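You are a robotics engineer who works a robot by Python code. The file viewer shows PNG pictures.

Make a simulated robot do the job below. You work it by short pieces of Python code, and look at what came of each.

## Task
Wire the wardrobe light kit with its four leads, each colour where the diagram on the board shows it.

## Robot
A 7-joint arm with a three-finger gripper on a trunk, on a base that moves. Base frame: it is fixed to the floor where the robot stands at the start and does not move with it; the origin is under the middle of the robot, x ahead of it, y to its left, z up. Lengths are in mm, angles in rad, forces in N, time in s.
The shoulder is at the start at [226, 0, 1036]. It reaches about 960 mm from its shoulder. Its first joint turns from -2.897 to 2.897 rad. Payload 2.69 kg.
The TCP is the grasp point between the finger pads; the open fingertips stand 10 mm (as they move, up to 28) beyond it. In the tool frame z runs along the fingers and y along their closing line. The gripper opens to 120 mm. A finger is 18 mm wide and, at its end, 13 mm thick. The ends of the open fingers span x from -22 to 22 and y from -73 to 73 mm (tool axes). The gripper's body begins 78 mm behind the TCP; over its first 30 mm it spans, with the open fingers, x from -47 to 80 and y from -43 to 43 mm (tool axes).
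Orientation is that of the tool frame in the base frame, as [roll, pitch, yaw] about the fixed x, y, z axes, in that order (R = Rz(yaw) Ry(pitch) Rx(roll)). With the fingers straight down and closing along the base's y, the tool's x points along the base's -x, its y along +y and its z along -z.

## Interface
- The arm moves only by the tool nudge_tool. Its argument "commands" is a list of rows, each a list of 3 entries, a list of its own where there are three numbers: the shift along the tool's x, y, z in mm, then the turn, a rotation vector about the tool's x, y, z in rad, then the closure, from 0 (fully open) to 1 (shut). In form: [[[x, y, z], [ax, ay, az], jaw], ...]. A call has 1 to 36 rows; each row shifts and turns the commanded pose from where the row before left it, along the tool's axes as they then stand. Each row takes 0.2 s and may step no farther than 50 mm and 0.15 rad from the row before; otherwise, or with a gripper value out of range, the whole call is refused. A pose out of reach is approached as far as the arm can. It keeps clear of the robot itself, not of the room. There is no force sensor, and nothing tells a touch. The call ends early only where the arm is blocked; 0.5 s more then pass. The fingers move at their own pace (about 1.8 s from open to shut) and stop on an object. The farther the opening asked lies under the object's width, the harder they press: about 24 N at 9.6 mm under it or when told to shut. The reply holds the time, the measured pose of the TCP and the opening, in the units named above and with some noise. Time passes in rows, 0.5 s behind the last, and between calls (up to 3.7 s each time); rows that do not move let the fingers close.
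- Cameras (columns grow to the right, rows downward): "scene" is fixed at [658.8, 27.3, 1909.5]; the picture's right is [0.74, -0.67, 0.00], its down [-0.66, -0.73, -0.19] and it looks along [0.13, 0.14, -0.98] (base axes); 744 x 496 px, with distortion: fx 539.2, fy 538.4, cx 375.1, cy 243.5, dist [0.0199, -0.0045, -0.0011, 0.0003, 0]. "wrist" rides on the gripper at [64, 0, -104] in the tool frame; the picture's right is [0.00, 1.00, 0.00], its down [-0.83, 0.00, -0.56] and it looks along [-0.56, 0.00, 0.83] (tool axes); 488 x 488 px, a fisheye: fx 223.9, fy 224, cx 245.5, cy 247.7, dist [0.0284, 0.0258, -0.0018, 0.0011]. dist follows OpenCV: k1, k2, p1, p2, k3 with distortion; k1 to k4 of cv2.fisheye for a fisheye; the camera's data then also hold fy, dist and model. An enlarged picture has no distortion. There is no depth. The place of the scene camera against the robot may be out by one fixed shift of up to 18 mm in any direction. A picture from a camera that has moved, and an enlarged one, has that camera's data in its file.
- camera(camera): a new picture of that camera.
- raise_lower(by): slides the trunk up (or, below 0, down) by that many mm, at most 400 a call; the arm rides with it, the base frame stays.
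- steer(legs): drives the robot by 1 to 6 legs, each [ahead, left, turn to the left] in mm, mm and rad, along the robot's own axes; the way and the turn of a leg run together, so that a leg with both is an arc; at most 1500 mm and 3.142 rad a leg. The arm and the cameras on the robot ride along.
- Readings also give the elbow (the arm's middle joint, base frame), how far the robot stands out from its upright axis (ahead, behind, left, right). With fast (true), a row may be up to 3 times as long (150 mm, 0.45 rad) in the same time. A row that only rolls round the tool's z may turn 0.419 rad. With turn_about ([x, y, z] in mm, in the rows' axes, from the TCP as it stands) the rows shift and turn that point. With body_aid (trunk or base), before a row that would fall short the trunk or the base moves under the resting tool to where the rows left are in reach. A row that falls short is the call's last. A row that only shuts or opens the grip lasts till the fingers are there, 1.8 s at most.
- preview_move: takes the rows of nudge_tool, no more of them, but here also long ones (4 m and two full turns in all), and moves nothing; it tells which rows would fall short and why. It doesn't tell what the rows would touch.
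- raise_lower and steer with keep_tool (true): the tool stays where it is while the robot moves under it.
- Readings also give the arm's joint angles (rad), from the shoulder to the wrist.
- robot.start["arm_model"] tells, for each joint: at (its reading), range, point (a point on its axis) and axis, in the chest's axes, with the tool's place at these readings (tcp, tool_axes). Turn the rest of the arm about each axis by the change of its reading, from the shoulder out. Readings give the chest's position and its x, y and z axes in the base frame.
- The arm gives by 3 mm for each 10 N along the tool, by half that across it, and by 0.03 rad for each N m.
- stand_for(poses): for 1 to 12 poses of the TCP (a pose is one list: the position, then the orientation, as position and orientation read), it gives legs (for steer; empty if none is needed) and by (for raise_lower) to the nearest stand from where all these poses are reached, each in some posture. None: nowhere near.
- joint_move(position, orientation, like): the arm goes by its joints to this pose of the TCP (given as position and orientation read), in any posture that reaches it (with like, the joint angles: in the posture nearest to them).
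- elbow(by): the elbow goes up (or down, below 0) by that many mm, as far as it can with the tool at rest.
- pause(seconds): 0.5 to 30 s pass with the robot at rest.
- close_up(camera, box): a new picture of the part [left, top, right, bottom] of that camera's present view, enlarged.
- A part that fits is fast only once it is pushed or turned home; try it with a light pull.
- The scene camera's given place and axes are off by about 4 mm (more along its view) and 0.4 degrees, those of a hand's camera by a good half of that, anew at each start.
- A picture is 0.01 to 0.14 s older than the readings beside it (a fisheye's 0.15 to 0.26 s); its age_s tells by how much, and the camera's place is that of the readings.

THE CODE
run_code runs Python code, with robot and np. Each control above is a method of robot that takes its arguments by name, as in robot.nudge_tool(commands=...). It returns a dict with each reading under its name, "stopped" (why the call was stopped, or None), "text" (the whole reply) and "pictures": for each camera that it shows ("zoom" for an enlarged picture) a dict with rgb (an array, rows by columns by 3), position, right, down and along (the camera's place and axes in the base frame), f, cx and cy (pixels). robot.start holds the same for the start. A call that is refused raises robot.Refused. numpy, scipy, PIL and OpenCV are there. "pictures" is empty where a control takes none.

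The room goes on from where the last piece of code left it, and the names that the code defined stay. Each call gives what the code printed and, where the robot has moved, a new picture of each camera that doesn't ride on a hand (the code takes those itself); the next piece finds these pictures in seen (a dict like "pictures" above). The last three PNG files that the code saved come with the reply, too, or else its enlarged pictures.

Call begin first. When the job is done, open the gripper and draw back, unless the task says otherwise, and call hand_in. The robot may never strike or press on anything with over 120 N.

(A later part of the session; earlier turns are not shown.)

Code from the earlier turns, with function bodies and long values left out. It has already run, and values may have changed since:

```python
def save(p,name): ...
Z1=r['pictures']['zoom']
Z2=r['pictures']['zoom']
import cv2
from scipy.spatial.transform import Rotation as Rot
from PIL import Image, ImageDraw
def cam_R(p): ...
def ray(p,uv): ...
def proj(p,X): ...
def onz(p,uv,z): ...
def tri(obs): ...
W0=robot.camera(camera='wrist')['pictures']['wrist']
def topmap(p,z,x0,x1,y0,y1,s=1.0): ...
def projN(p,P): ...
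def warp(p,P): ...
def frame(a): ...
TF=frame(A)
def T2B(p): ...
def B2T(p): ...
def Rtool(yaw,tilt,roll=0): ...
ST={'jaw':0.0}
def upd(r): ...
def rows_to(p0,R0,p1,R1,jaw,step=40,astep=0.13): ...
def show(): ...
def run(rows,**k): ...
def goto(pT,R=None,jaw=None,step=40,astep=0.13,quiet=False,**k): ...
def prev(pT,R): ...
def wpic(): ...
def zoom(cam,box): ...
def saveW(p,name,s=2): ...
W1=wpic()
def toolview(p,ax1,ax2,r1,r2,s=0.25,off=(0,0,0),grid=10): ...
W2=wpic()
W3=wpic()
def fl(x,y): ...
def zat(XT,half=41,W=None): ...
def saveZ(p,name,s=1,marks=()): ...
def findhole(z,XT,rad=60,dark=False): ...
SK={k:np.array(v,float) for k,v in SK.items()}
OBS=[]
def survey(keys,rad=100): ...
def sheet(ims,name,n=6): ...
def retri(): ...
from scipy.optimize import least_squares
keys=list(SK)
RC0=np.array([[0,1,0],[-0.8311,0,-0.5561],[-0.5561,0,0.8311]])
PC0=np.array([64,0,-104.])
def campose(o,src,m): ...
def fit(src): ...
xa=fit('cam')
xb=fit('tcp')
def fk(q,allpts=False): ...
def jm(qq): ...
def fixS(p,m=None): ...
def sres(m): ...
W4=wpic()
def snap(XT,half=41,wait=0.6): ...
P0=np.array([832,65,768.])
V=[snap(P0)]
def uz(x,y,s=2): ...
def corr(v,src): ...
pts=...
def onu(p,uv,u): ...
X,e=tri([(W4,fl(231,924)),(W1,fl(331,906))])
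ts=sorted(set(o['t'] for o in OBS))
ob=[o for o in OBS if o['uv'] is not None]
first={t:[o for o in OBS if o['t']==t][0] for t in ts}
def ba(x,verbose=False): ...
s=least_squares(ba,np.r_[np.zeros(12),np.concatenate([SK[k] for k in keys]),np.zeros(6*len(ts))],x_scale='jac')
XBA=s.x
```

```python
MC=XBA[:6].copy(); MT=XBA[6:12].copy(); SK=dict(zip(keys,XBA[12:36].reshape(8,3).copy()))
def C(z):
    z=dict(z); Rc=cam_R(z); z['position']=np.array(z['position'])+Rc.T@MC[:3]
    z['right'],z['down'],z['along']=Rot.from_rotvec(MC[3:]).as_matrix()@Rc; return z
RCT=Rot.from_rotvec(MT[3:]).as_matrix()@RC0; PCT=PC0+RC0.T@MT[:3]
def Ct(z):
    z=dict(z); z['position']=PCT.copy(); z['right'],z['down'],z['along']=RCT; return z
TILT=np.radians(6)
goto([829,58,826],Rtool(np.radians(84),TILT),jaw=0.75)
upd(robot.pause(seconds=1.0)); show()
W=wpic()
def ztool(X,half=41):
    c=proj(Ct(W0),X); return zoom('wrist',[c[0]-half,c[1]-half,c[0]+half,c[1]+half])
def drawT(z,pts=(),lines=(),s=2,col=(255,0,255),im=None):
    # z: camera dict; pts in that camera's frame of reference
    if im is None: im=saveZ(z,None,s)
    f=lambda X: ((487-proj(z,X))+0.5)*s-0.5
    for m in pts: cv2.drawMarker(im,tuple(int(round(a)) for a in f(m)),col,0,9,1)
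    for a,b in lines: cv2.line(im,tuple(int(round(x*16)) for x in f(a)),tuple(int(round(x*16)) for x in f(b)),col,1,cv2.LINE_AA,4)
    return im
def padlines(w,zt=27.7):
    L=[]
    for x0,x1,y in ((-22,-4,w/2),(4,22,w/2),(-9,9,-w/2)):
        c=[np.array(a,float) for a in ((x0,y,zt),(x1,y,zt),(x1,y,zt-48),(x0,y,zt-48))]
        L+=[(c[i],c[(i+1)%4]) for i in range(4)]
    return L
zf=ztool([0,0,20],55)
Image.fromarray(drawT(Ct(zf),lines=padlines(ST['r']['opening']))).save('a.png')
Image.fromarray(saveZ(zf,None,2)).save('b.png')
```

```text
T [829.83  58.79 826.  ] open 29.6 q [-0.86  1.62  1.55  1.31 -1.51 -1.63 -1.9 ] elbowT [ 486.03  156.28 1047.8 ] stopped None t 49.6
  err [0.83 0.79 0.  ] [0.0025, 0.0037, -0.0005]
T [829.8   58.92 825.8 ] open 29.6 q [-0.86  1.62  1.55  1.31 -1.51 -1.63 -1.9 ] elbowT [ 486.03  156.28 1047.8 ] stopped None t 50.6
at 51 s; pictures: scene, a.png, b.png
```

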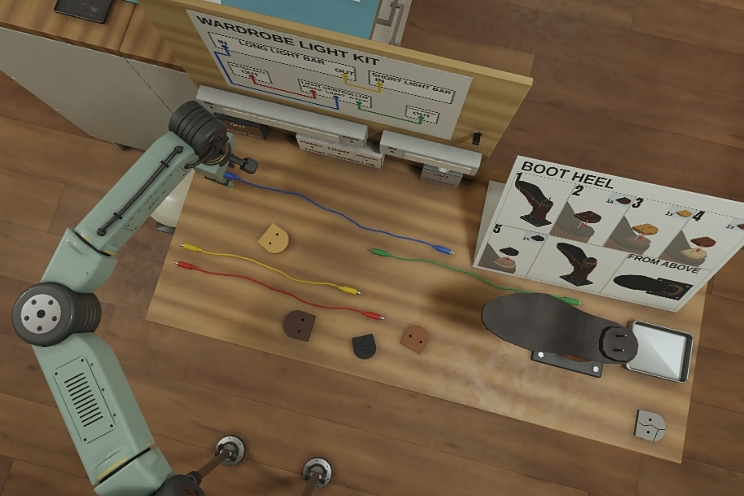

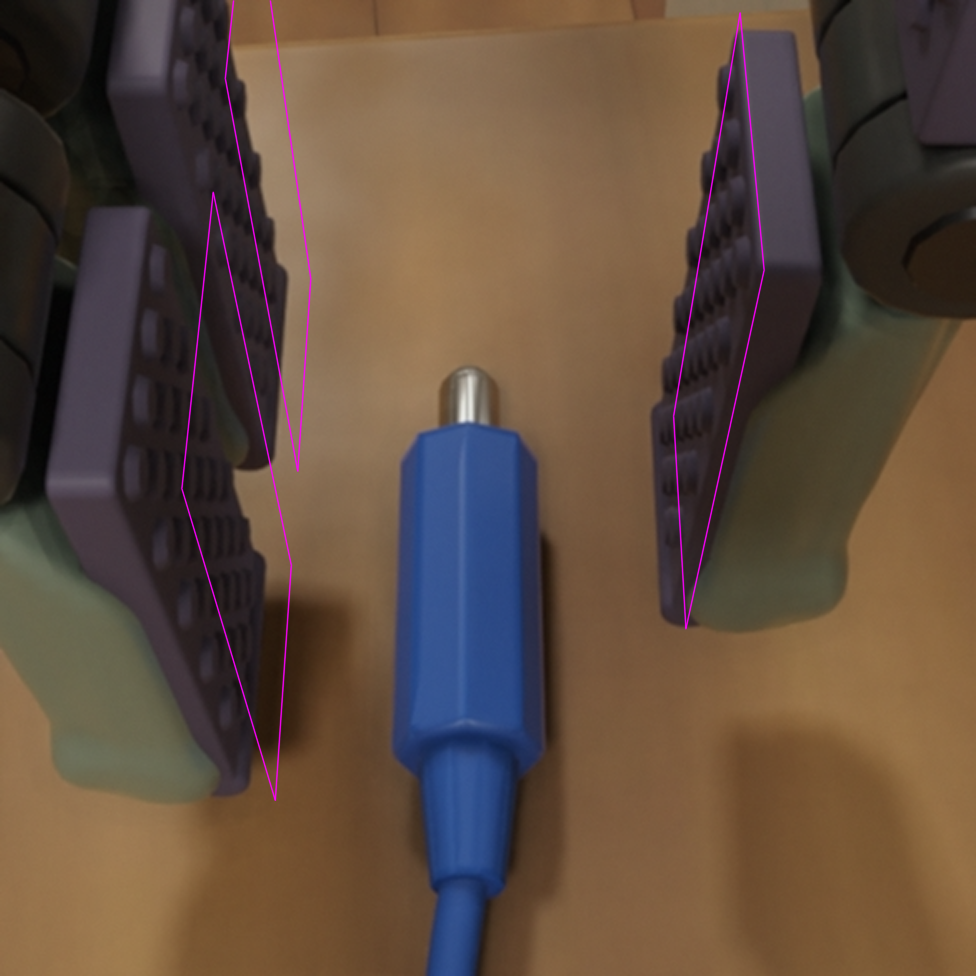

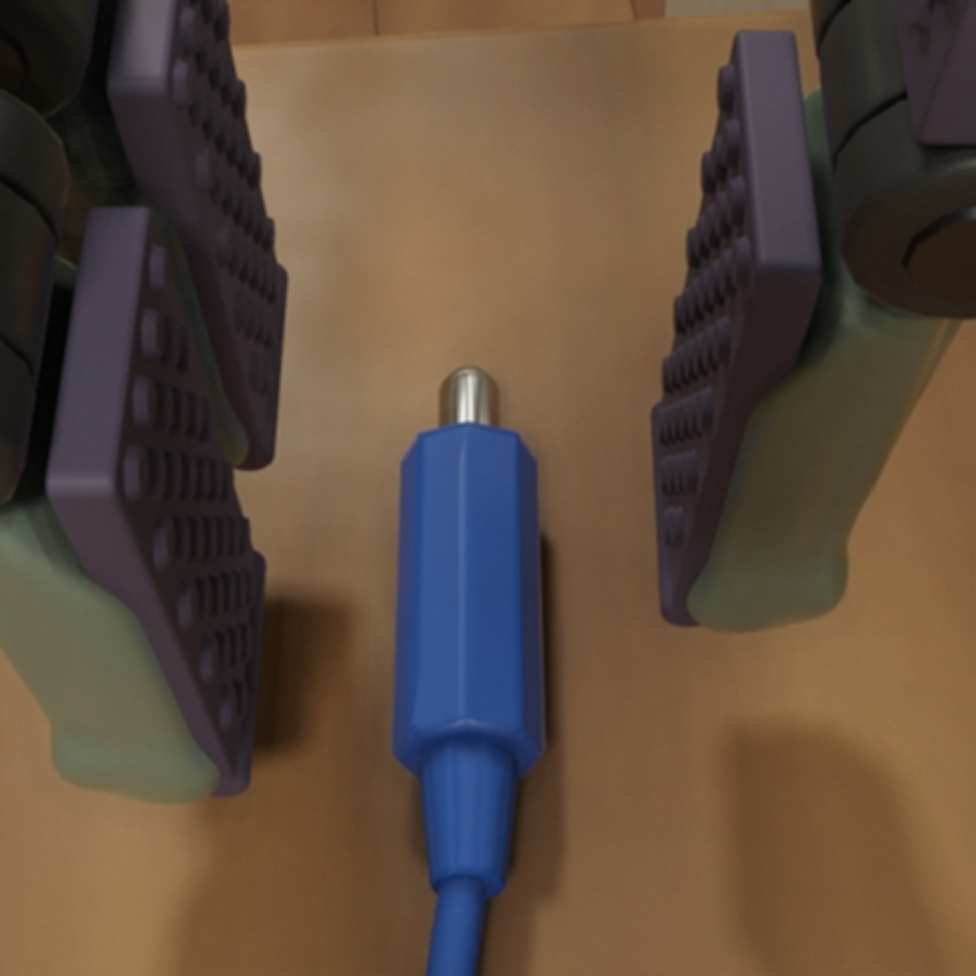

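```python
from scipy.ndimage import map_coordinates, gaussian_filter
zt_=Ct(zf)
for nm,xy,x in (('front L',(286,272),-22),('front rearcorner',(272,462),-4),('rear L',(263,560),4),('rear rear',(248,788),22),('single f',(654,412),-9),('single r',(661,618),9)):
    o,d=ray(zt_,uz(*xy)); X=o+d*(27.2-o[2])/d[2]; print(nm,X)
PCT=PC0+RC0.T@MT[:3]+np.array([0,-1.8,0])
def plugaxes(yaw,pitch,up,fw):
    # fw, up: reference forward and up directions
    l=np.cross(up,fw); a=np.cos(pitch)*(np.cos(yaw)*fw+np.sin(yaw)*l)+np.sin(pitch)*up
    ll=np.cross(up,a); ll/=np.linalg.norm(ll); return a,ll,np.cross(a,ll)
def plugedges(x,cam,up,fw,Rr,L,which='all'):
    a,l,u=plugaxes(x[3],x[4],up,fw); F=x[:3]; ph=x[5]+np.arange(8)*np.pi/4
    Vt=[F+Rr*(np.cos(p)*u+np.sin(p)*l) for p in ph]
    vis=[np.dot(cam-Vt[k],np.cos(ph[k]+np.pi/8)*u+np.sin(ph[k]+np.pi/8)*l)>0 for k in range(8)]
    E={}
    for k in range(8):
        if vis[k]: E[('f',k)]=(Vt[k]*0.85+Vt[(k+1)%8]*0.15,Vt[k]*0.15+Vt[(k+1)%8]*0.85)
        if vis[k]!=vis[k-1]: E[('s',k)]=(Vt[k]-a*1.5,Vt[k]-a*(L-3))
        elif vis[k]: E[('i',k)]=(Vt[k]-a*1.5,Vt[k]-a*(L-3))
        if vis[k] and which=='all': E[('r',k)]=(Vt[k]-a*(L-0.8),Vt[(k+1)%8]-a*(L-0.8))
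    return E,(a,l,u),Vt
def pluglines(x,cam,up,fw,Rr,L,pin=(2.75,9.5)):
    E,(a,l,u),Vt=plugedges(x,cam,up,fw,Rr,L); Ls=list(E.values()); F=x[:3]
    s=np.cross(a,F-cam); s/=np.linalg.norm(s)
    Ls+=[(F+s*pin[0]+a*3,F+s*pin[0]+a*(pin[1]-1.5)),(F-s*pin[0]+a*3,F-s*pin[0]+a*(pin[1]-1.5))]
    return Ls,[F+a*pin[1]]
def toolref(tilt):
    return np.array([-np.sin(tilt),0,-np.cos(tilt)]),np.array([-np.cos(tilt),0,np.sin(tilt)])  # up, forward in tool axes
UP,FW=toolref(TILT)
def fitpts(z,ftop,rtop,fL,fR,Rr=5.75,Le=27.2,pitch=0.):
    # start from picked corners (in the 2x flipped picture)
    def res(x):
        a,l,u=plugaxes(x[3],pitch,UP,FW); F=x[:3]; v=lambda p:F+Rr*(np.cos(p)*u+np.sin(p)*l)
        P=[v(x[4]),v(x[4])-a*Le,v(x[4]+np.pi/4),v(x[4]-np.pi/4)]
        return np.concatenate([proj(z,X)-uz(*q) for X,q in zip(P,(ftop,rtop,fL,fR))])
    s=least_squares(res,[-22,0,25,0,0]); print('corner fit',s.x[:3],np.degrees(s.x[3:]),res(s.x))
    return np.r_[s.x[:4],pitch,s.x[4]]
zt_=Ct(zf)
x0=fitpts(zt_,(466,423),(468,720),(419,434),(517,432))
Ls,Pp=pluglines(x0,PCT,UP,FW,5.75,28)
im=drawT(zt_,Pp,Ls); Image.fromarray(cv2.resize(im[330:930,320:620],None,fx=2,fy=2,interpolation=cv2.INTER_CUBIC)).save('a.png')
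print('face in table frame',B2T(ST['p']+ST['R']@x0[:3]))
```

```text
front L [-22.28  16.8   27.2 ]
front rearcorner [-4.48 16.76 27.2 ]
rear L [ 3.85 16.87 27.2 ]
rear rear [21.32 16.69 27.2 ]
single f [ -9.06 -13.25  27.2 ]
single r [  8.41 -12.98  27.2 ]
corner fit [-12.18  -0.24  41.35] [0.84 1.69] [-0.41  0.53  0.02 -0.15 -0.38 -0.29  0.76 -0.07]
face in table frame [831.87  75.29 785.97]
at 51 s; pictures: a.png
```

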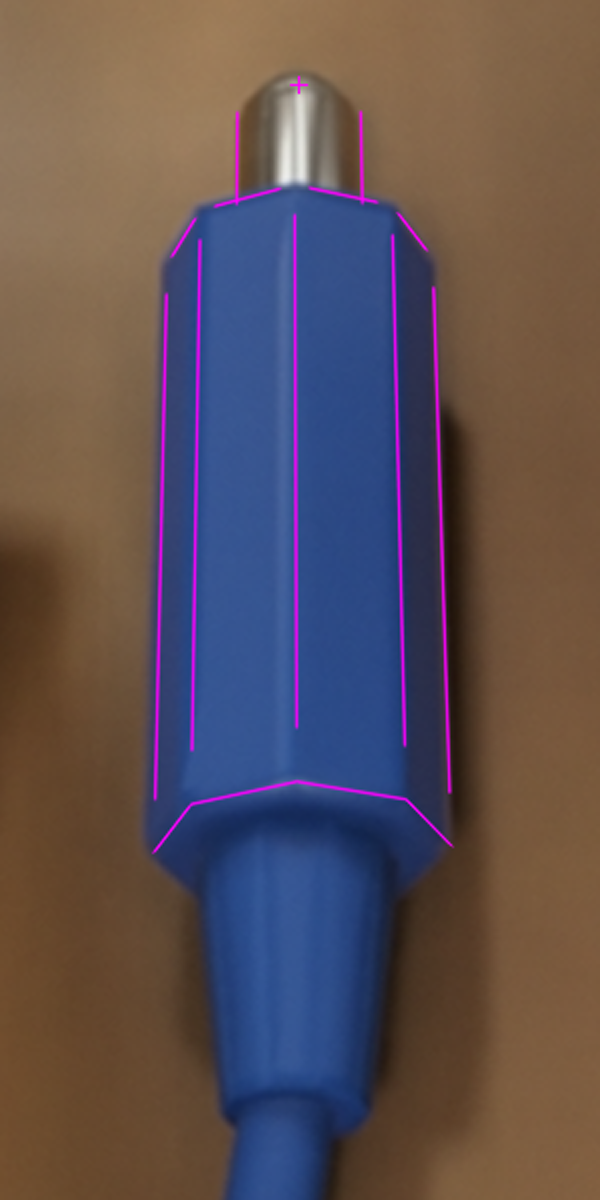

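```python
def nud(dT,jaw=None,n=1,rot=(0,0,0),wait=0,**k):
    if jaw is not None: ST['jaw']=jaw
    d=ST['R'].T@T2B(dT)/n; rv=np.array(rot,float)/n; rows=[]
    for i in range(n):
        rows.append([d.tolist(),rv.tolist(),float(ST['jaw'])]); d=Rot.from_rotvec(rv).as_matrix().T@d
    rows+=[[[0,0,0],[0,0,0],float(ST['jaw'])]]*wait
    return run(rows,**k)
def tz(z): return Ct(z)
BOXP=None
def hz(X=(-14,0,23),half=41): return ztool(np.array(X,float),half)
def mask_of(z,col):
    im=np.asarray(z['rgb']).astype(float); r,g,b=im[...,0],im[...,1],im[...,2]; s=r+g+b+15
    if col=='blue': return (b-r)/s-0.13
    if col=='green': return (g-r)/s-0.08
    if col=='red': return (r-g)/s-0.33
    if col=='yellow': return (g-b)/s-0.28
nud([-1.0,-8,-9],n=2,wait=2); show()
LOG=[]
for i in range(5):
    z=hz((-8,0,26),50); m=mask_of(z,'blue')>0
    ys,xs=np.nonzero(m); LOG.append((ST['p'].copy(),z))
    print(B2T(ST['p']),B2T(C(z)['position']),'front row',ys.max(),np.round(Rot.from_matrix(Rtool(np.radians(84),TILT).T@ST['R']).as_rotvec(),4).tolist())
    if i<4: nud([0,0,-1.5],wait=1)
Image.fromarray(saveZ(LOG[-1][1],None,2)).save('a.png')
```

```text
T [829.92  49.27 816.5 ] open 29.6 q [-0.85  1.6   1.57  1.33 -1.5  -1.62 -1.93] elbowT [ 488.48  155.27 1046.7 ] stopped None t 51.7
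[829.92  49.27 816.5 ] [819.54 -24.79 912.67] front row 329 [0.0033, -0.0013, -0.0025]
[828.98  49.29 813.5 ] [821.14 -23.81 911.07] front row 333 [0.0033, -0.0013, -0.0025]
[827.96  48.29 814.3 ] [819.04 -24.46 909.17] front row 339 [0.0033, -0.0013, -0.0025]
[826.98  50.25 811.3 ] [819.7  -24.18 906.37] front row 343 [0.0033, -0.0013, -0.0025]
[827.85  48.84 810.6 ] [820.32 -24.34 905.37] front row 351 [0.0033, -0.0013, -0.0025]
at 54 s; pictures: scene, a.png
```

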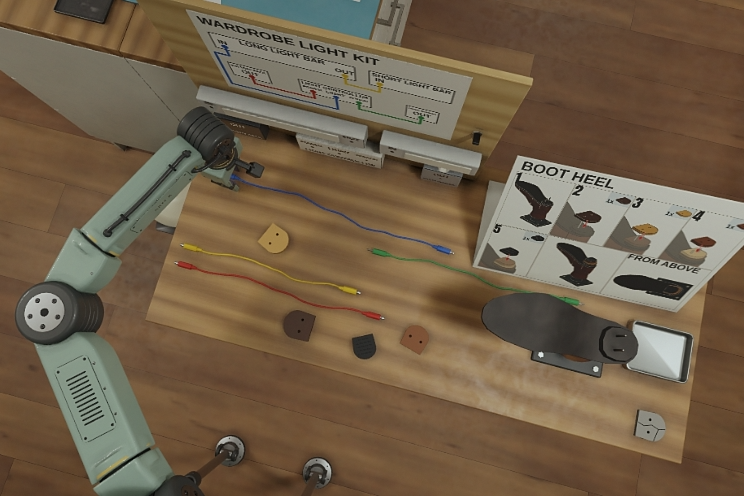

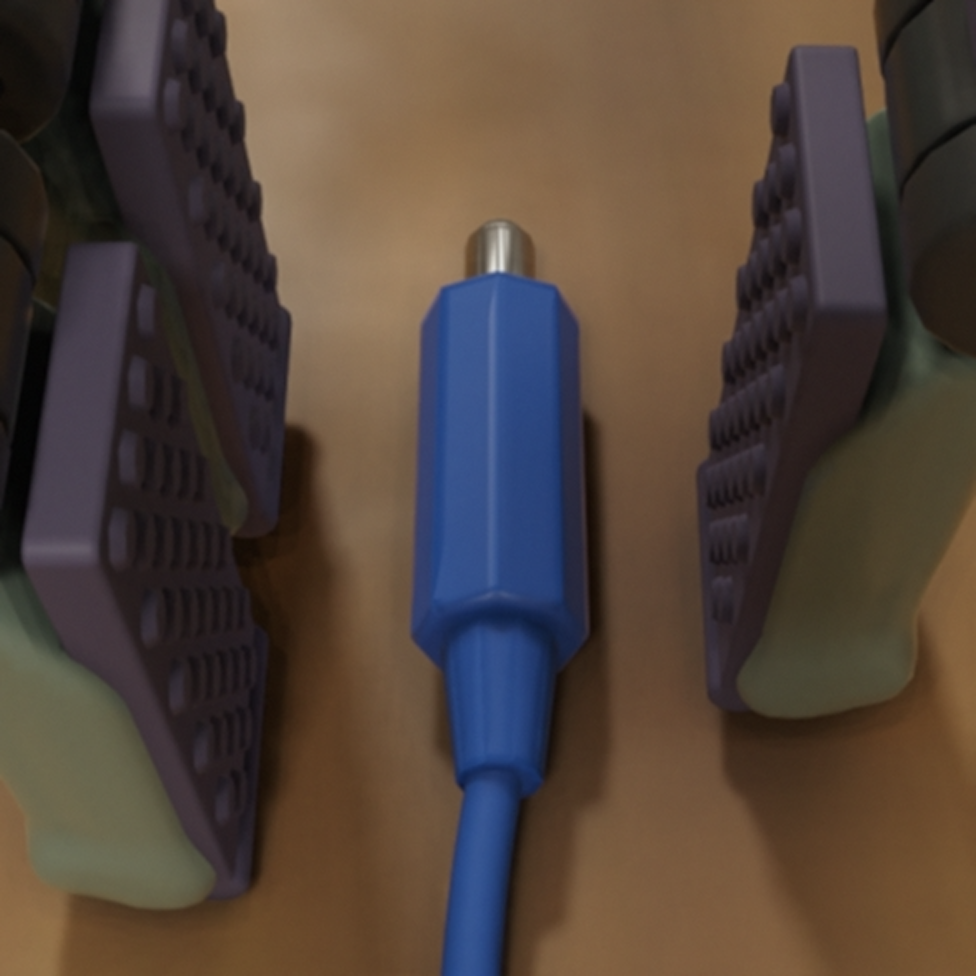

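```python
def gray(z): return cv2.cvtColor(np.asarray(z['rgb']).astype(np.uint8),cv2.COLOR_RGB2GRAY).astype(np.float32)
def shift(za,zb,box,col='blue'):
    a=mask_of(za,col).astype(np.float32); b=mask_of(zb,col).astype(np.float32)
    x0,y0,x1,y1=box; t=a[y0:y1,x0:x1]
    r=cv2.matchTemplate(b,t,cv2.TM_CCOEFF_NORMED); _,mx,_,(x,y)=cv2.minMaxLoc(r)
    sx=0.5*(r[y,x-1]-r[y,x+1])/(r[y,x-1]-2*r[y,x]+r[y,x+1]); sy=0.5*(r[y-1,x]-r[y+1,x])/(r[y-1,x]-2*r[y,x]+r[y+1,x])
    return np.array([x+sx-x0,y+sy-y0]),mx
bx=(188,310,290,370)
for p,z in LOG: print(shift(LOG[-1][1],z,bx))
zr=LOG[-1][1]
for i in range(5):
    nud([0,0,-1.0],wait=2); z=hz((-8,0,26),50); LOG.append((ST['p'].copy(),z))
    print(B2T(ST['p']),B2T(C(z)['position']),shift(zr,z,bx),ST['r']['joint angles'],ST['r']['stopped'])
Image.fromarray(saveZ(LOG[-1][1],None,2)).save('a.png')
```

```text
(array([  2.09, -21.92], dtype=float32), 0.9976614117622375)
(array([  2.33, -18.03], dtype=float32), 0.9977620840072632)
(array([ -0.93, -11.73], dtype=float32), 0.9985325932502747)
(array([-3.85, -7.31], dtype=float32), 0.9986705183982849)
(array([-0., -0.], dtype=float32), 0.9999998211860657)
[827.76  48.9  810.6 ] [820.23 -24.29 905.37] (array([0.45, 2.9 ], dtype=float32), 0.9986274838447571) [-0.852, 1.595, 1.571, 1.33, -1.496, -1.609, -1.929] None
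[827.68  48.95 810.5 ] [820.29 -24.2  905.27] (array([0.09, 3.32], dtype=float32), 0.9992563724517822) [-0.852, 1.593, 1.571, 1.328, -1.496, -1.611, -1.927] None
[827.68  48.95 810.4 ] [819.71 -24.54 906.57] (array([-0.23,  3.74], dtype=float32), 0.9991462230682373) [-0.85, 1.593, 1.571, 1.326, -1.497, -1.611, -1.927] None
[827.76  48.9  810.4 ] [819.87 -24.65 906.47] (array([0.19, 3.79], dtype=float32), 0.9993504285812378) [-0.848, 1.593, 1.569, 1.325, -1.496, -1.613, -1.925] None
[827.76  48.9  810.3 ] [820.01 -24.62 906.47] (array([0.21, 4.04], dtype=float32), 0.9994814991950989) [-0.848, 1.592, 1.569, 1.323, -1.496, -1.613, -1.925] None
at 57 s; pictures: scene, a.png
```

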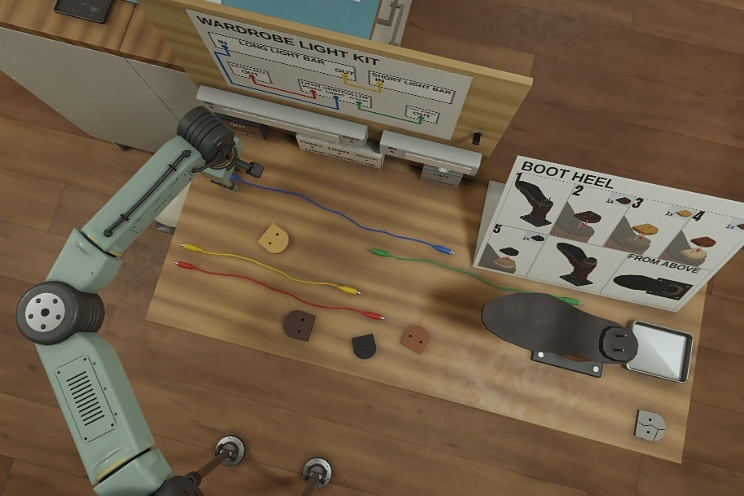

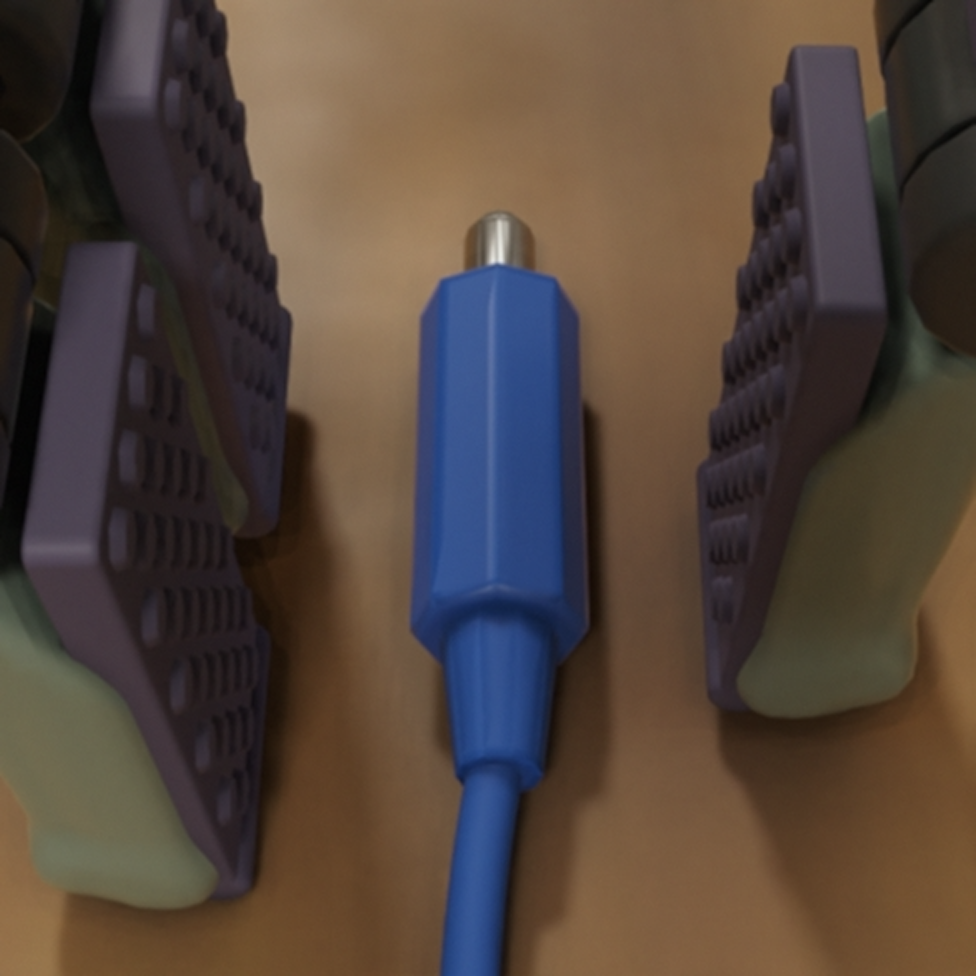

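```python
nud([0,0,4.8],wait=2); z=hz((-8,0,26),50); print(shift(zr,z,bx)); ZT=780.3
def edgefit(z,x0,col,Rr,L,free,up=None,fw=None,use='fsi',prior=None,it=6,verbose=True,skip=()):
    up=UP if up is None else up; fw=FW if fw is None else fw
    img=gaussian_filter(np.asarray(z['rgb']).astype(float),(0.7,0.7,0)); mk=gaussian_filter(mask_of(z,col),0.7)
    cam=np.array(z['position']); x=np.r_[x0,Rr].astype(float)
    for k in range(it):
        E,_,_=plugedges(x,cam,up,fw,x[6],L); meas=[]; w=5 if k<2 else 2.5
        for key,(a,b) in E.items():
            if key[0] not in use or key in skip: continue
            pa,pb=proj(z,a),proj(z,b); d=pb-pa; n=np.array([-d[1],d[0]])/np.linalg.norm(d); N=3 if key[0]=='f' else 8
            for j in range(N):
                ts_=np.linspace(j/N,(j+1)/N,7); offs=np.arange(-w-1,w+1.01,0.25)
                base=np.array([proj(z,a+(b-a)*t) for t in ts_]); P=base[:,None,:]+offs[None,:,None]*n
                if key[0]=='i':
                    pr=np.stack([map_coordinates(img[...,c],[P[...,1],P[...,0]],order=1).mean(0) for c in range(3)],-1); g=np.linalg.norm(np.gradient(pr,axis=0),axis=1)
                else:
                    pr=map_coordinates(mk,[P[...,1],P[...,0]],order=1).mean(0); g=np.abs(np.gradient(pr))
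                i=4+np.argmax(g[4:-4]); gg=np.clip(g[i-4:i+5]-0.5*g[i],0,None); o=(offs[i-4:i+5]*gg).sum()/max(gg.sum(),1e-12)
                meas.append((key,(j+0.5)/N,base[3]+o*n,n,0.3 if key[0]=='i' else 1.0))
        def res(y):
            xx=x.copy(); xx[free]=y; a_,l_,u_=plugaxes(xx[3],xx[4],up,fw); out=[]
            vt=lambda k:xx[:3]+xx[6]*(np.cos(xx[5]+k*np.pi/4)*u_+np.sin(xx[5]+k*np.pi/4)*l_)
            for (ty,kk),t,uv,n,wt in meas:
                if ty=='f': tt=0.15+0.7*t; X=vt(kk)*(1-tt)+vt(kk+1)*tt
                else: X=vt(kk)-a_*(1.5+t*(L-4.5))
                out.append(wt*np.dot(proj(z,X)-uv,n))
            return np.r_[out,prior(xx) if prior else []]
        s=least_squares(res,x[free],loss='soft_l1',f_scale=0.4); x[free]=s.x
    if verbose: print('fit face',x[:3],'h',round(float(np.dot(x[:3],up)),2),'fwd',round(float(np.dot(x[:3],fw)),2),'yaw/pitch/roll',np.degrees(x[3:6]),'R',round(x[6],3),'mad',round(float(np.median(np.abs(s.fun))),2))
    return x
def overlay(z,x,name,L=28,pin=(2.75,9.5),s=2,crop=None,extra=()):
    Ls,Pp=pluglines(x,np.array(z['position']),UP,FW,x[6],L,pin); im=drawT(z,list(Pp)+list(extra),Ls,s=s)
    if crop: im=im[crop[1]:crop[3],crop[0]:crop[2]]
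    if name: Image.fromarray(im).save(name)
    return im
zc=Ct(LOG[5][1]); x0=fitpts(zc,(498,266),(501,586),(441,283),(557,279))
x1=edgefit(zc,x0,'blue',5.75,28,[0,1,2,3,5,6],prior=lambda x:[50*(np.dot(x[:3],UP)-(-29.8+x[6]))])
x2=edgefit(zc,x0,'blue',x1[6],28,[0,1,2,3,4,5])
for p,zz in LOG[:5]:
    edgefit(Ct(zz),x1[:6]+np.r_[-UP*(0),0,0,0] if 0 else np.r_[x1[:3]+UP*shift(LOG[5][1],zz,bx)[0][1]/3.7,x1[3:6]],'blue',x1[6],28,[0,1,2,3,5])
overlay(zc,x1,'a.png',s=3,crop=(500,250,1000,1250))
```

```text
(array([0.77, 3.73], dtype=float32), 0.9991124868392944)
corner fit [-21.96  -0.78  26.76] [0.96 2.03] [ 0.01  0.18 -0.02 -0.36 -1.15  0.19  1.15  0.04]
fit face [-21.62  -0.58  26.33] h -23.93 fwd 24.26 yaw/pitch/roll [0.78 0.   2.88] R 5.872 mad 0.25
fit face [-22.16  -0.54  27.65] h -25.18 fwd 24.93 yaw/pitch/roll [ 0.88 -5.65  2.99] R 5.872 mad 0.22
fit face [-21.05  -0.29  31.95] h -29.57 fwd 24.28 yaw/pitch/roll [0.81 0.   2.58] R 5.872 mad 0.28
fit face [-21.13  -0.26  31.03] h -28.65 fwd 24.26 yaw/pitch/roll [0.81 0.   2.58] R 5.872 mad 0.29
fit face [-21.47  -0.77  29.86] h -27.45 fwd 24.47 yaw/pitch/roll [0.78 0.   2.84] R 5.872 mad 0.22
fit face [-21.77  -1.2   29.13] h -26.69 fwd 24.69 yaw/pitch/roll [0.79 0.   2.72] R 5.872 mad 0.27
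fit face [-21.4   -0.66  26.76] h -24.38 fwd 24.08 yaw/pitch/roll [0.73 0.   2.76] R 5.872 mad 0.23
at 58 s; pictures: scene, a.png
```

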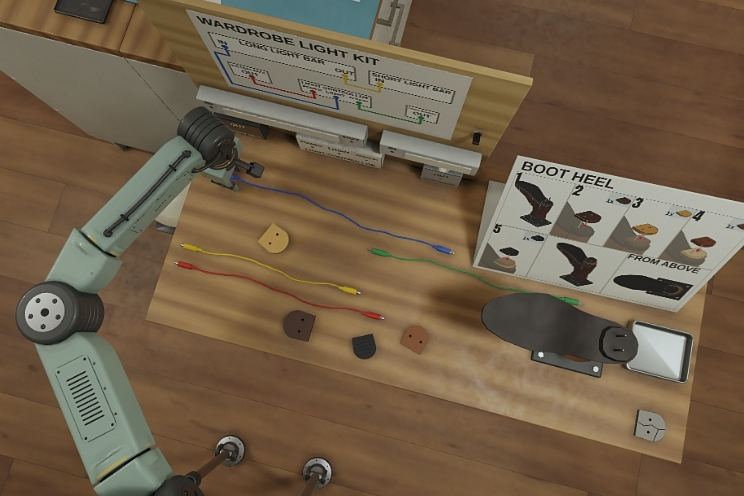

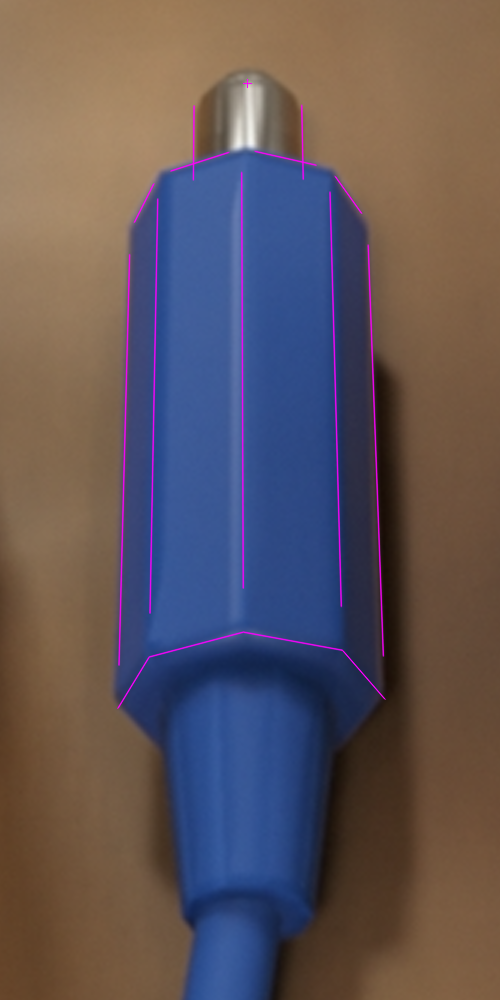

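```python
RP=x1[6]
def hv(f,l,u,yaw):  # horizontal forward, left, up -> table frame
    return np.array([f*np.cos(yaw)-l*np.sin(yaw),f*np.sin(yaw)+l*np.cos(yaw),u])
YAW=np.radians(84)
nud([0,0,1.5],wait=1)
nud(hv(-1.5,-0.5,0,YAW),jaw=0.86,wait=3); show()
z=Ct(hz((-8,0,26),50))
x=edgefit(z,x1[:6]+np.r_[FW*1.5-UP*1.2+[0,0.5,0],0,0,0],'blue',RP,28,[0,1,2,3,5])
im=overlay(z,x,None); im=drawT(z,lines=padlines(ST['r']['opening'],27.2),im=im,col=(0,255,255)); Image.fromarray(im).save('a.png')
```

```text
T [829.21  48.55 811.9 ] open 16.4 q [-0.85  1.59  1.57  1.33 -1.49 -1.61 -1.93] elbowT [ 489.03  155.03 1041.2 ] stopped None t 59.5
fit face [-23.06  -0.31  28.14] h -25.58 fwd 25.87 yaw/pitch/roll [0.84 0.   2.9 ] R 5.872 mad 0.26
at 60 s; pictures: scene, a.png
```

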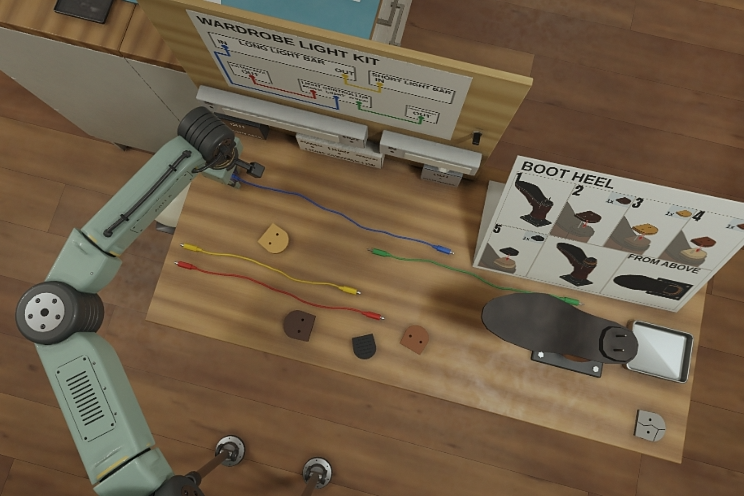

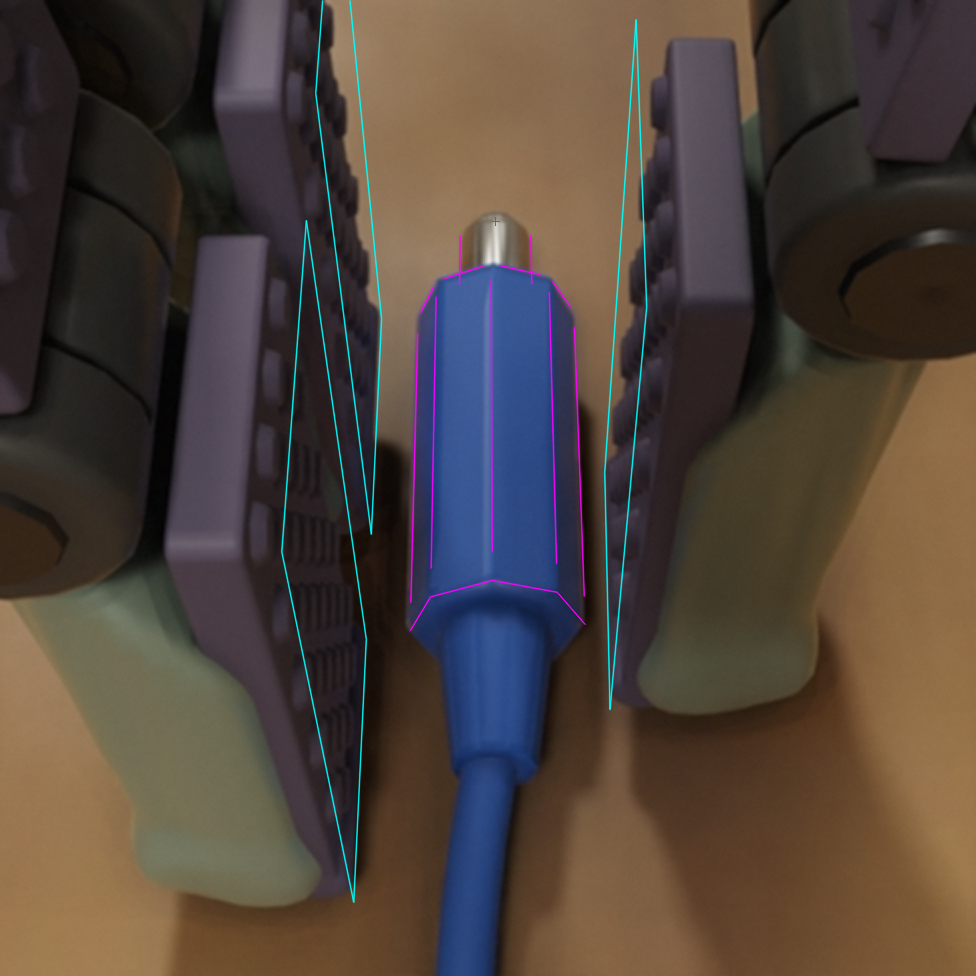

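```python
nud([0,0,-2.6],wait=2)
z=Ct(hz((-8,0,26),50)); x=edgefit(z,x[:6]+np.r_[UP*2,0,0,0],'blue',RP,28,[0,1,2,3,5]); xpre=x.copy()
nud([0,0,0],jaw=1.0,wait=3); show()
za=Ct(hz((-12,0,24),41)); saveZ(za,'a.png',2)
nud([0,0,12],n=2,wait=2); show()
zb=Ct(hz((-12,0,24),41)); saveZ(zb,'b.png',2)
```

```text
fit face [-24.37   0.01  26.63] h -23.94 fwd 27.02 yaw/pitch/roll [1.05 0.   2.35] R 5.872 mad 0.29
T [830.76  49.09 809.2 ] open 11.9 q [-0.85  1.59  1.57  1.33 -1.49 -1.61 -1.93] elbowT [ 488.38  152.58 1041.  ] stopped None t 61.6
T [828.13  47.46 822.1 ] open 11.9 q [-0.85  1.6   1.55  1.33 -1.5  -1.63 -1.93] elbowT [ 488.24  152.91 1046.7 ] stopped None t 62.5
at 63 s; pictures: scene, a.png, b.png
```

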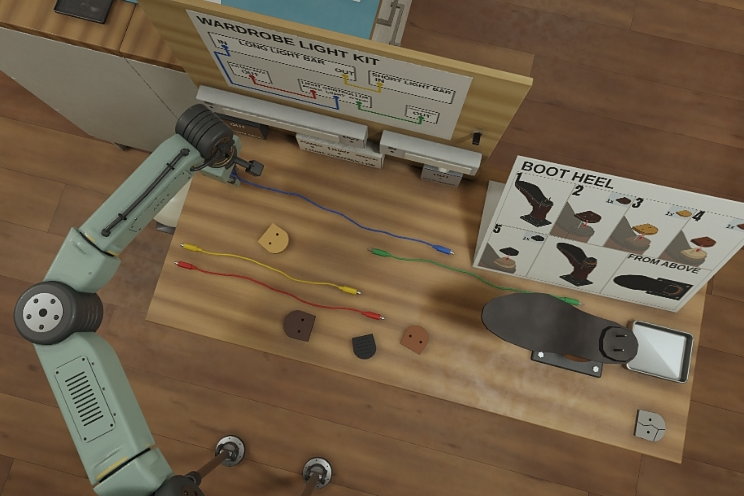

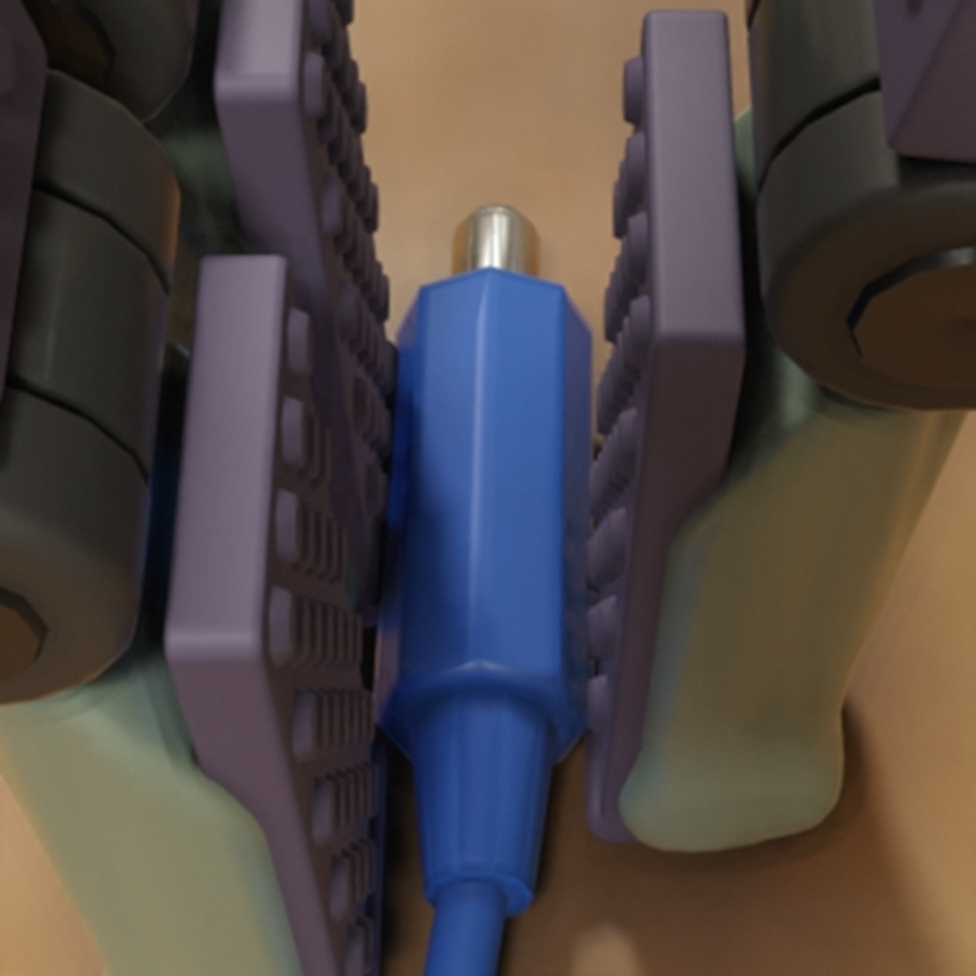

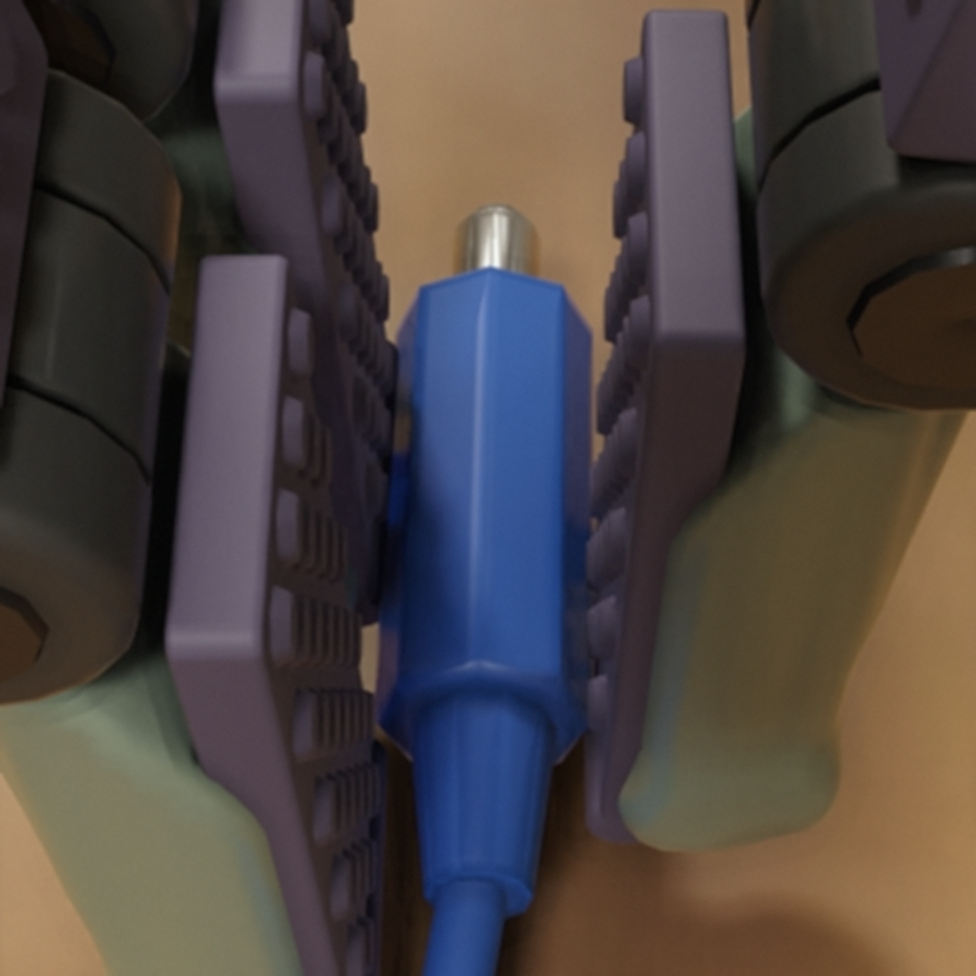

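```python
xh=edgefit(zb,xpre[:6],'blue',RP,28,[0,1,2,3,5],use='fi',prior=lambda x:[20*(np.dot(x[:3],UP)+23.94)])
edgefit(zb,xh[:6],'blue',RP,28,[0,1,2,3,5],use='fi')
edgefit(zb,xh[:6],'blue',RP,28,[0,1,2,3,5],use='fis')
overlay(zb,xh,'a.png')
def tipT(x,pin=9.5):
    a,l,u=plugaxes(x[3],x[4],UP,FW); return x[:3]+a*pin
def tcp_for(tipTab,R,x,pin=9.5): return np.array(tipTab,float)-B2T(R@tipT(x,pin))
goto([825,40,900],Rtool(YAW,TILT),step=25)
goto([830,-60,920],Rtool(np.radians(42),TILT),step=25,astep=0.1)
Rins=Rtool(-xh[3]-0.002,TILT)
goto(tcp_for(SK['LIG']+[-40,0,15],Rins,xh),Rins,step=25,astep=0.1)
saveW(wpic(),'b.png')
```

```text
fit face [-24.18  -0.12  26.61] h -23.94 fwd 26.83 yaw/pitch/roll [-0.44  0.    2.96] R 5.872 mad 0.31
fit face [-27.05  -0.04  30.58] h -27.59 fwd 30.1 yaw/pitch/roll [-0.63  0.    2.01] R 5.872 mad 0.44
fit face [-26.06  -0.08  29.23] h -26.35 fwd 28.97 yaw/pitch/roll [-0.81  0.    1.71] R 5.872 mad 0.48
T [825.02  40.53 899.9 ] open 11.9 q [-0.83  1.7   1.48  1.31 -1.58 -1.73 -1.93] elbowT [ 487.41  149.64 1084.  ] stopped None t 63.8
  err [ 0.02  0.53 -0.1 ] [0.0024, 0.0027, -0.0015]
T [831.02 -60.55 918.4 ] open 11.9 q [-0.72  1.72  1.44  1.4  -1.59 -1.71 -1.39] elbowT [ 517.34  116.34 1094.6 ] stopped None t 65.9
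  err [ 1.02 -0.55 -1.6 ] [-0.0052, -0.0003, 0.0034]
T [ 844.72 -159.39  868.3 ] open 11.9 q [-0.57  1.64  1.48  1.38 -1.55 -1.6  -0.8 ] elbowT [ 549.18   73.55 1061.6 ] stopped None t 67.9
  err [-0.38  2.    0.27] [-0.0007, 0.0007, -0.001]
at 68 s; pictures: scene, a.png, b.png
```

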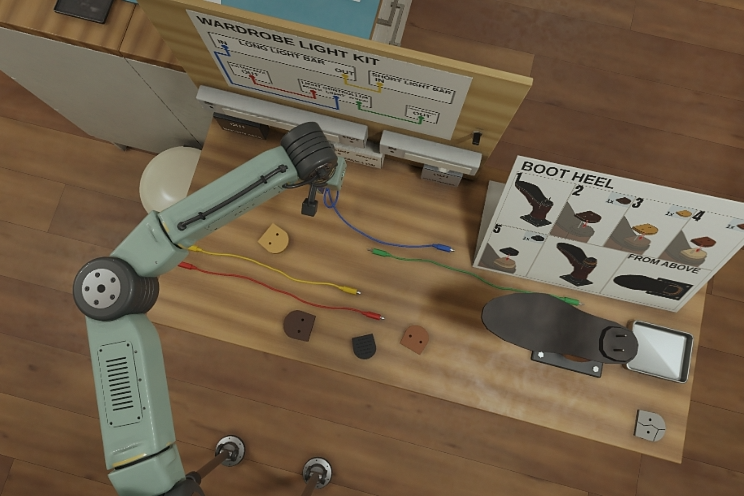

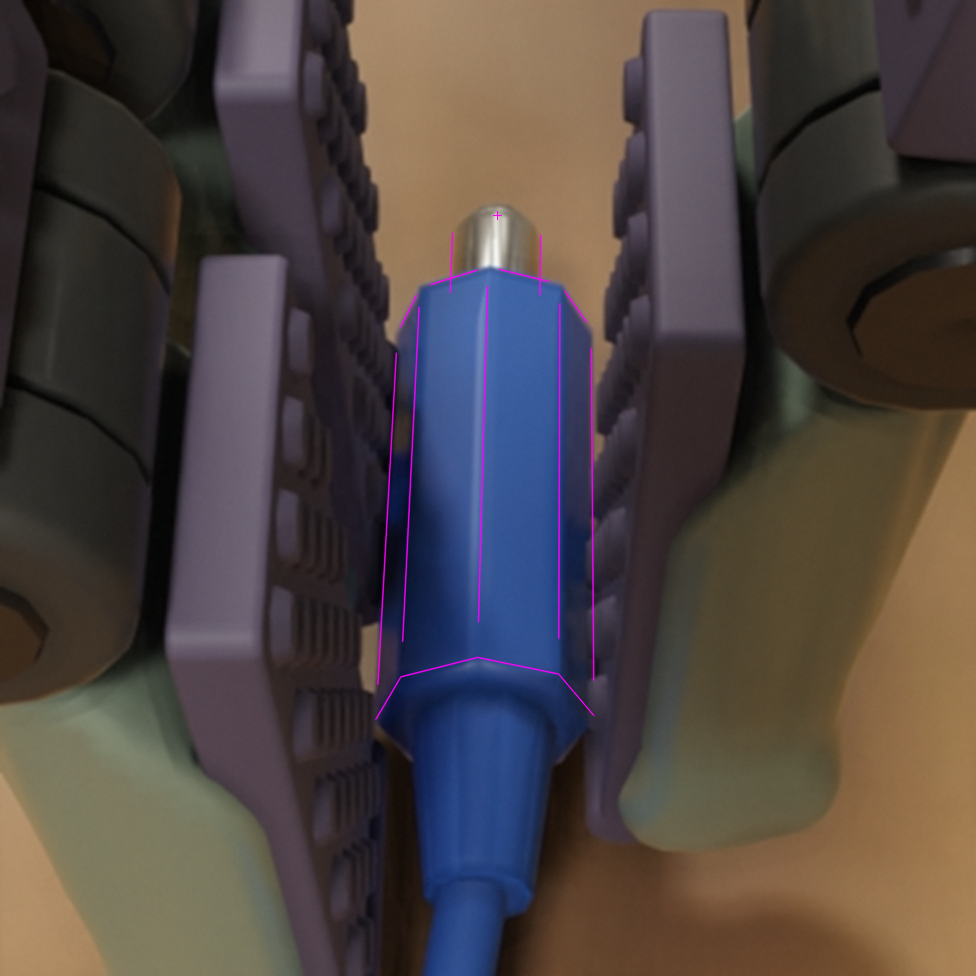

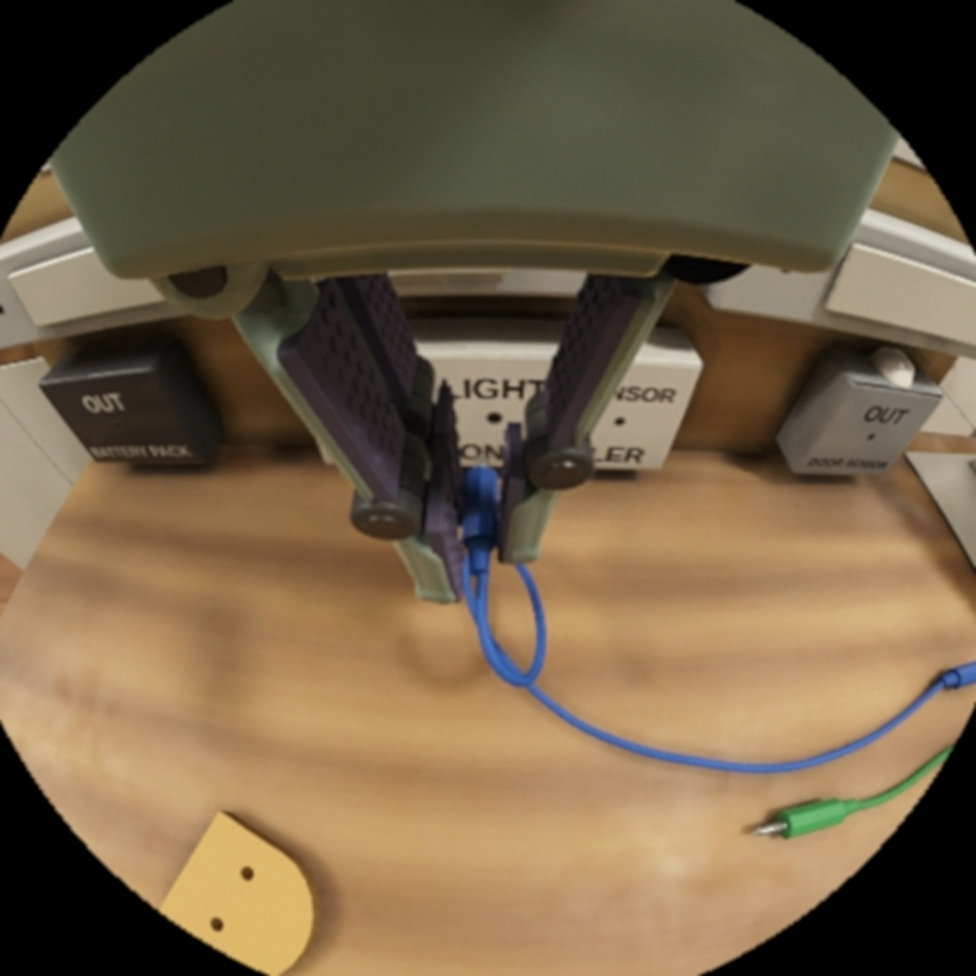

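```python
def UF(v): return 921.4+0.002*(v+130)
def withpose(z,Rc,pc):
    z=dict(z); z['position']=pc; z['right'],z['down'],z['along']=Rc; return z
POSE={}
for t,d in zip(ts,XBA[36:].reshape(-1,6)):
    Rc,pc=campose(first[t],'cam',MC); POSE[t]=(Rot.from_rotvec(d[3:]).as_matrix()@Rc,pc+d[:3])
PS=0.15
def rect(z,v0,z0,hv_,hz_,ps=PS):
    vs=v0-np.arange(-hv_,hv_+1)*ps; zs=z0-np.arange(-hz_,hz_+1)*ps; Vv,Zz=np.meshgrid(vs,zs)
    P=np.stack([UF(Vv),Vv,Zz],-1)@TF.T; uv=projN(z,P).astype(np.float32)
    if 'g' not in z: z['g']=gray(z)
    ok=(uv.min()>1) and (uv.max()<486)
    return cv2.remap(z['g'],uv[...,0],uv[...,1],cv2.INTER_CUBIC),ok,uv
REF=dict(POW=3,LIG=4,SEN=5,BAT=9,DOOR=18,LIN=7,LOUT=0,SIN=14)
EXT=dict(POW=(-132,-78,792,856),LIG=(-190,-132,792,856),SEN=(-246,-190,792,856),BAT=(14,94,792,856),DOOR=(-410,-343,792,854),LIN=(70,104,892,936),LOUT=(-212,-172,892,936),SIN=(-290,-254,892,936))
PAT=[];ims=[]
for k,i in REF.items():
    o=OBS[i]; z=withpose(o['z'],*POSE[o['t']]); v0,z0=SK[k][1:]
    g,_,uv=rect(z,v0,z0,300,250); valid=(uv.min(-1)>1)&(uv.max(-1)<486)
    vs=v0-np.arange(-300,301)*PS; zs=z0-np.arange(-250,251)*PS; e=EXT[k]
    m=valid&((vs>e[0])&(vs<e[1]))[None,:]&((zs>e[2])&(zs<e[3]))[:,None]
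    m=cv2.erode(m.astype(np.uint8),np.ones((43,43),np.uint8))
    m[250-45:250+45,300-45:300+45]=0
    c=cv2.goodFeaturesToTrack(cv2.GaussianBlur(g,(0,0),1.5),40,0.12,32,mask=m,blockSize=25)
    im=cv2.cvtColor(np.clip(g*1.3,0,255).astype(np.uint8),cv2.COLOR_GRAY2RGB)
    for x_,y_ in list(c.reshape(-1,2).astype(int))+[(300,250)]:
        h=20 if (x_,y_)!=(300,250) else 34
        PAT.append(dict(k=k,v=vs[x_],z=zs[y_],T=g[y_-h:y_+h+1,x_-h:x_+h+1].copy(),h=h,hole=h==34)); cv2.rectangle(im,(x_-h,y_-h),(x_+h,y_+h),(0,255,0),1)
    ims.append(cv2.resize(im,None,fx=0.6,fy=0.6,interpolation=cv2.INTER_AREA))
sheet(ims,'a.png',4); print(len(PAT))
def match(z,sr=16,thr=0.93):
    out=[]
    for j,p in enumerate(PAT):
        X=T2B([UF(p['v']),p['v'],p['z']])
        if np.dot(X-z['position'],z['along'])<30: continue
        c=proj(z,X)
        if c.min()<15 or c.max()>473: continue
        h=p['h']; g,ok,_=rect(z,p['v'],p['z'],h+sr,h+sr)
        r=cv2.matchTemplate(cv2.GaussianBlur(g,(0,0),1.5),cv2.GaussianBlur(p['T'],(0,0),1.5)[2:-2,2:-2],cv2.TM_CCOEFF_NORMED); _,mx,_,(x,y)=cv2.minMaxLoc(r)
        if mx<thr or x in (0,r.shape[1]-1) or y in (0,r.shape[0]-1): continue
        sx=0.5*(r[y,x-1]-r[y,x+1])/(r[y,x-1]-2*r[y,x]+r[y,x+1]); sy=0.5*(r[y-1,x]-r[y+1,x])/(r[y-1,x]-2*r[y,x]+r[y+1,x])
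        v=p['v']-(x+sx-sr-2)*PS; zz=p['z']-(y+sy-sr-2)*PS
        out.append((j,proj(z,T2B([UF(v),v,zz])),mx))
    return out
MAT=[]
for o in OBS:
    z=withpose(o['z'],*POSE[o['t']]); mm=match(z,10,0.95); MAT+=[(o['t'],z['f'],z['cx'],z['cy'],j,uv) for j,uv,_ in mm]
print(len(MAT))
```

```text
137
675
at 68 s; pictures: a.png
```

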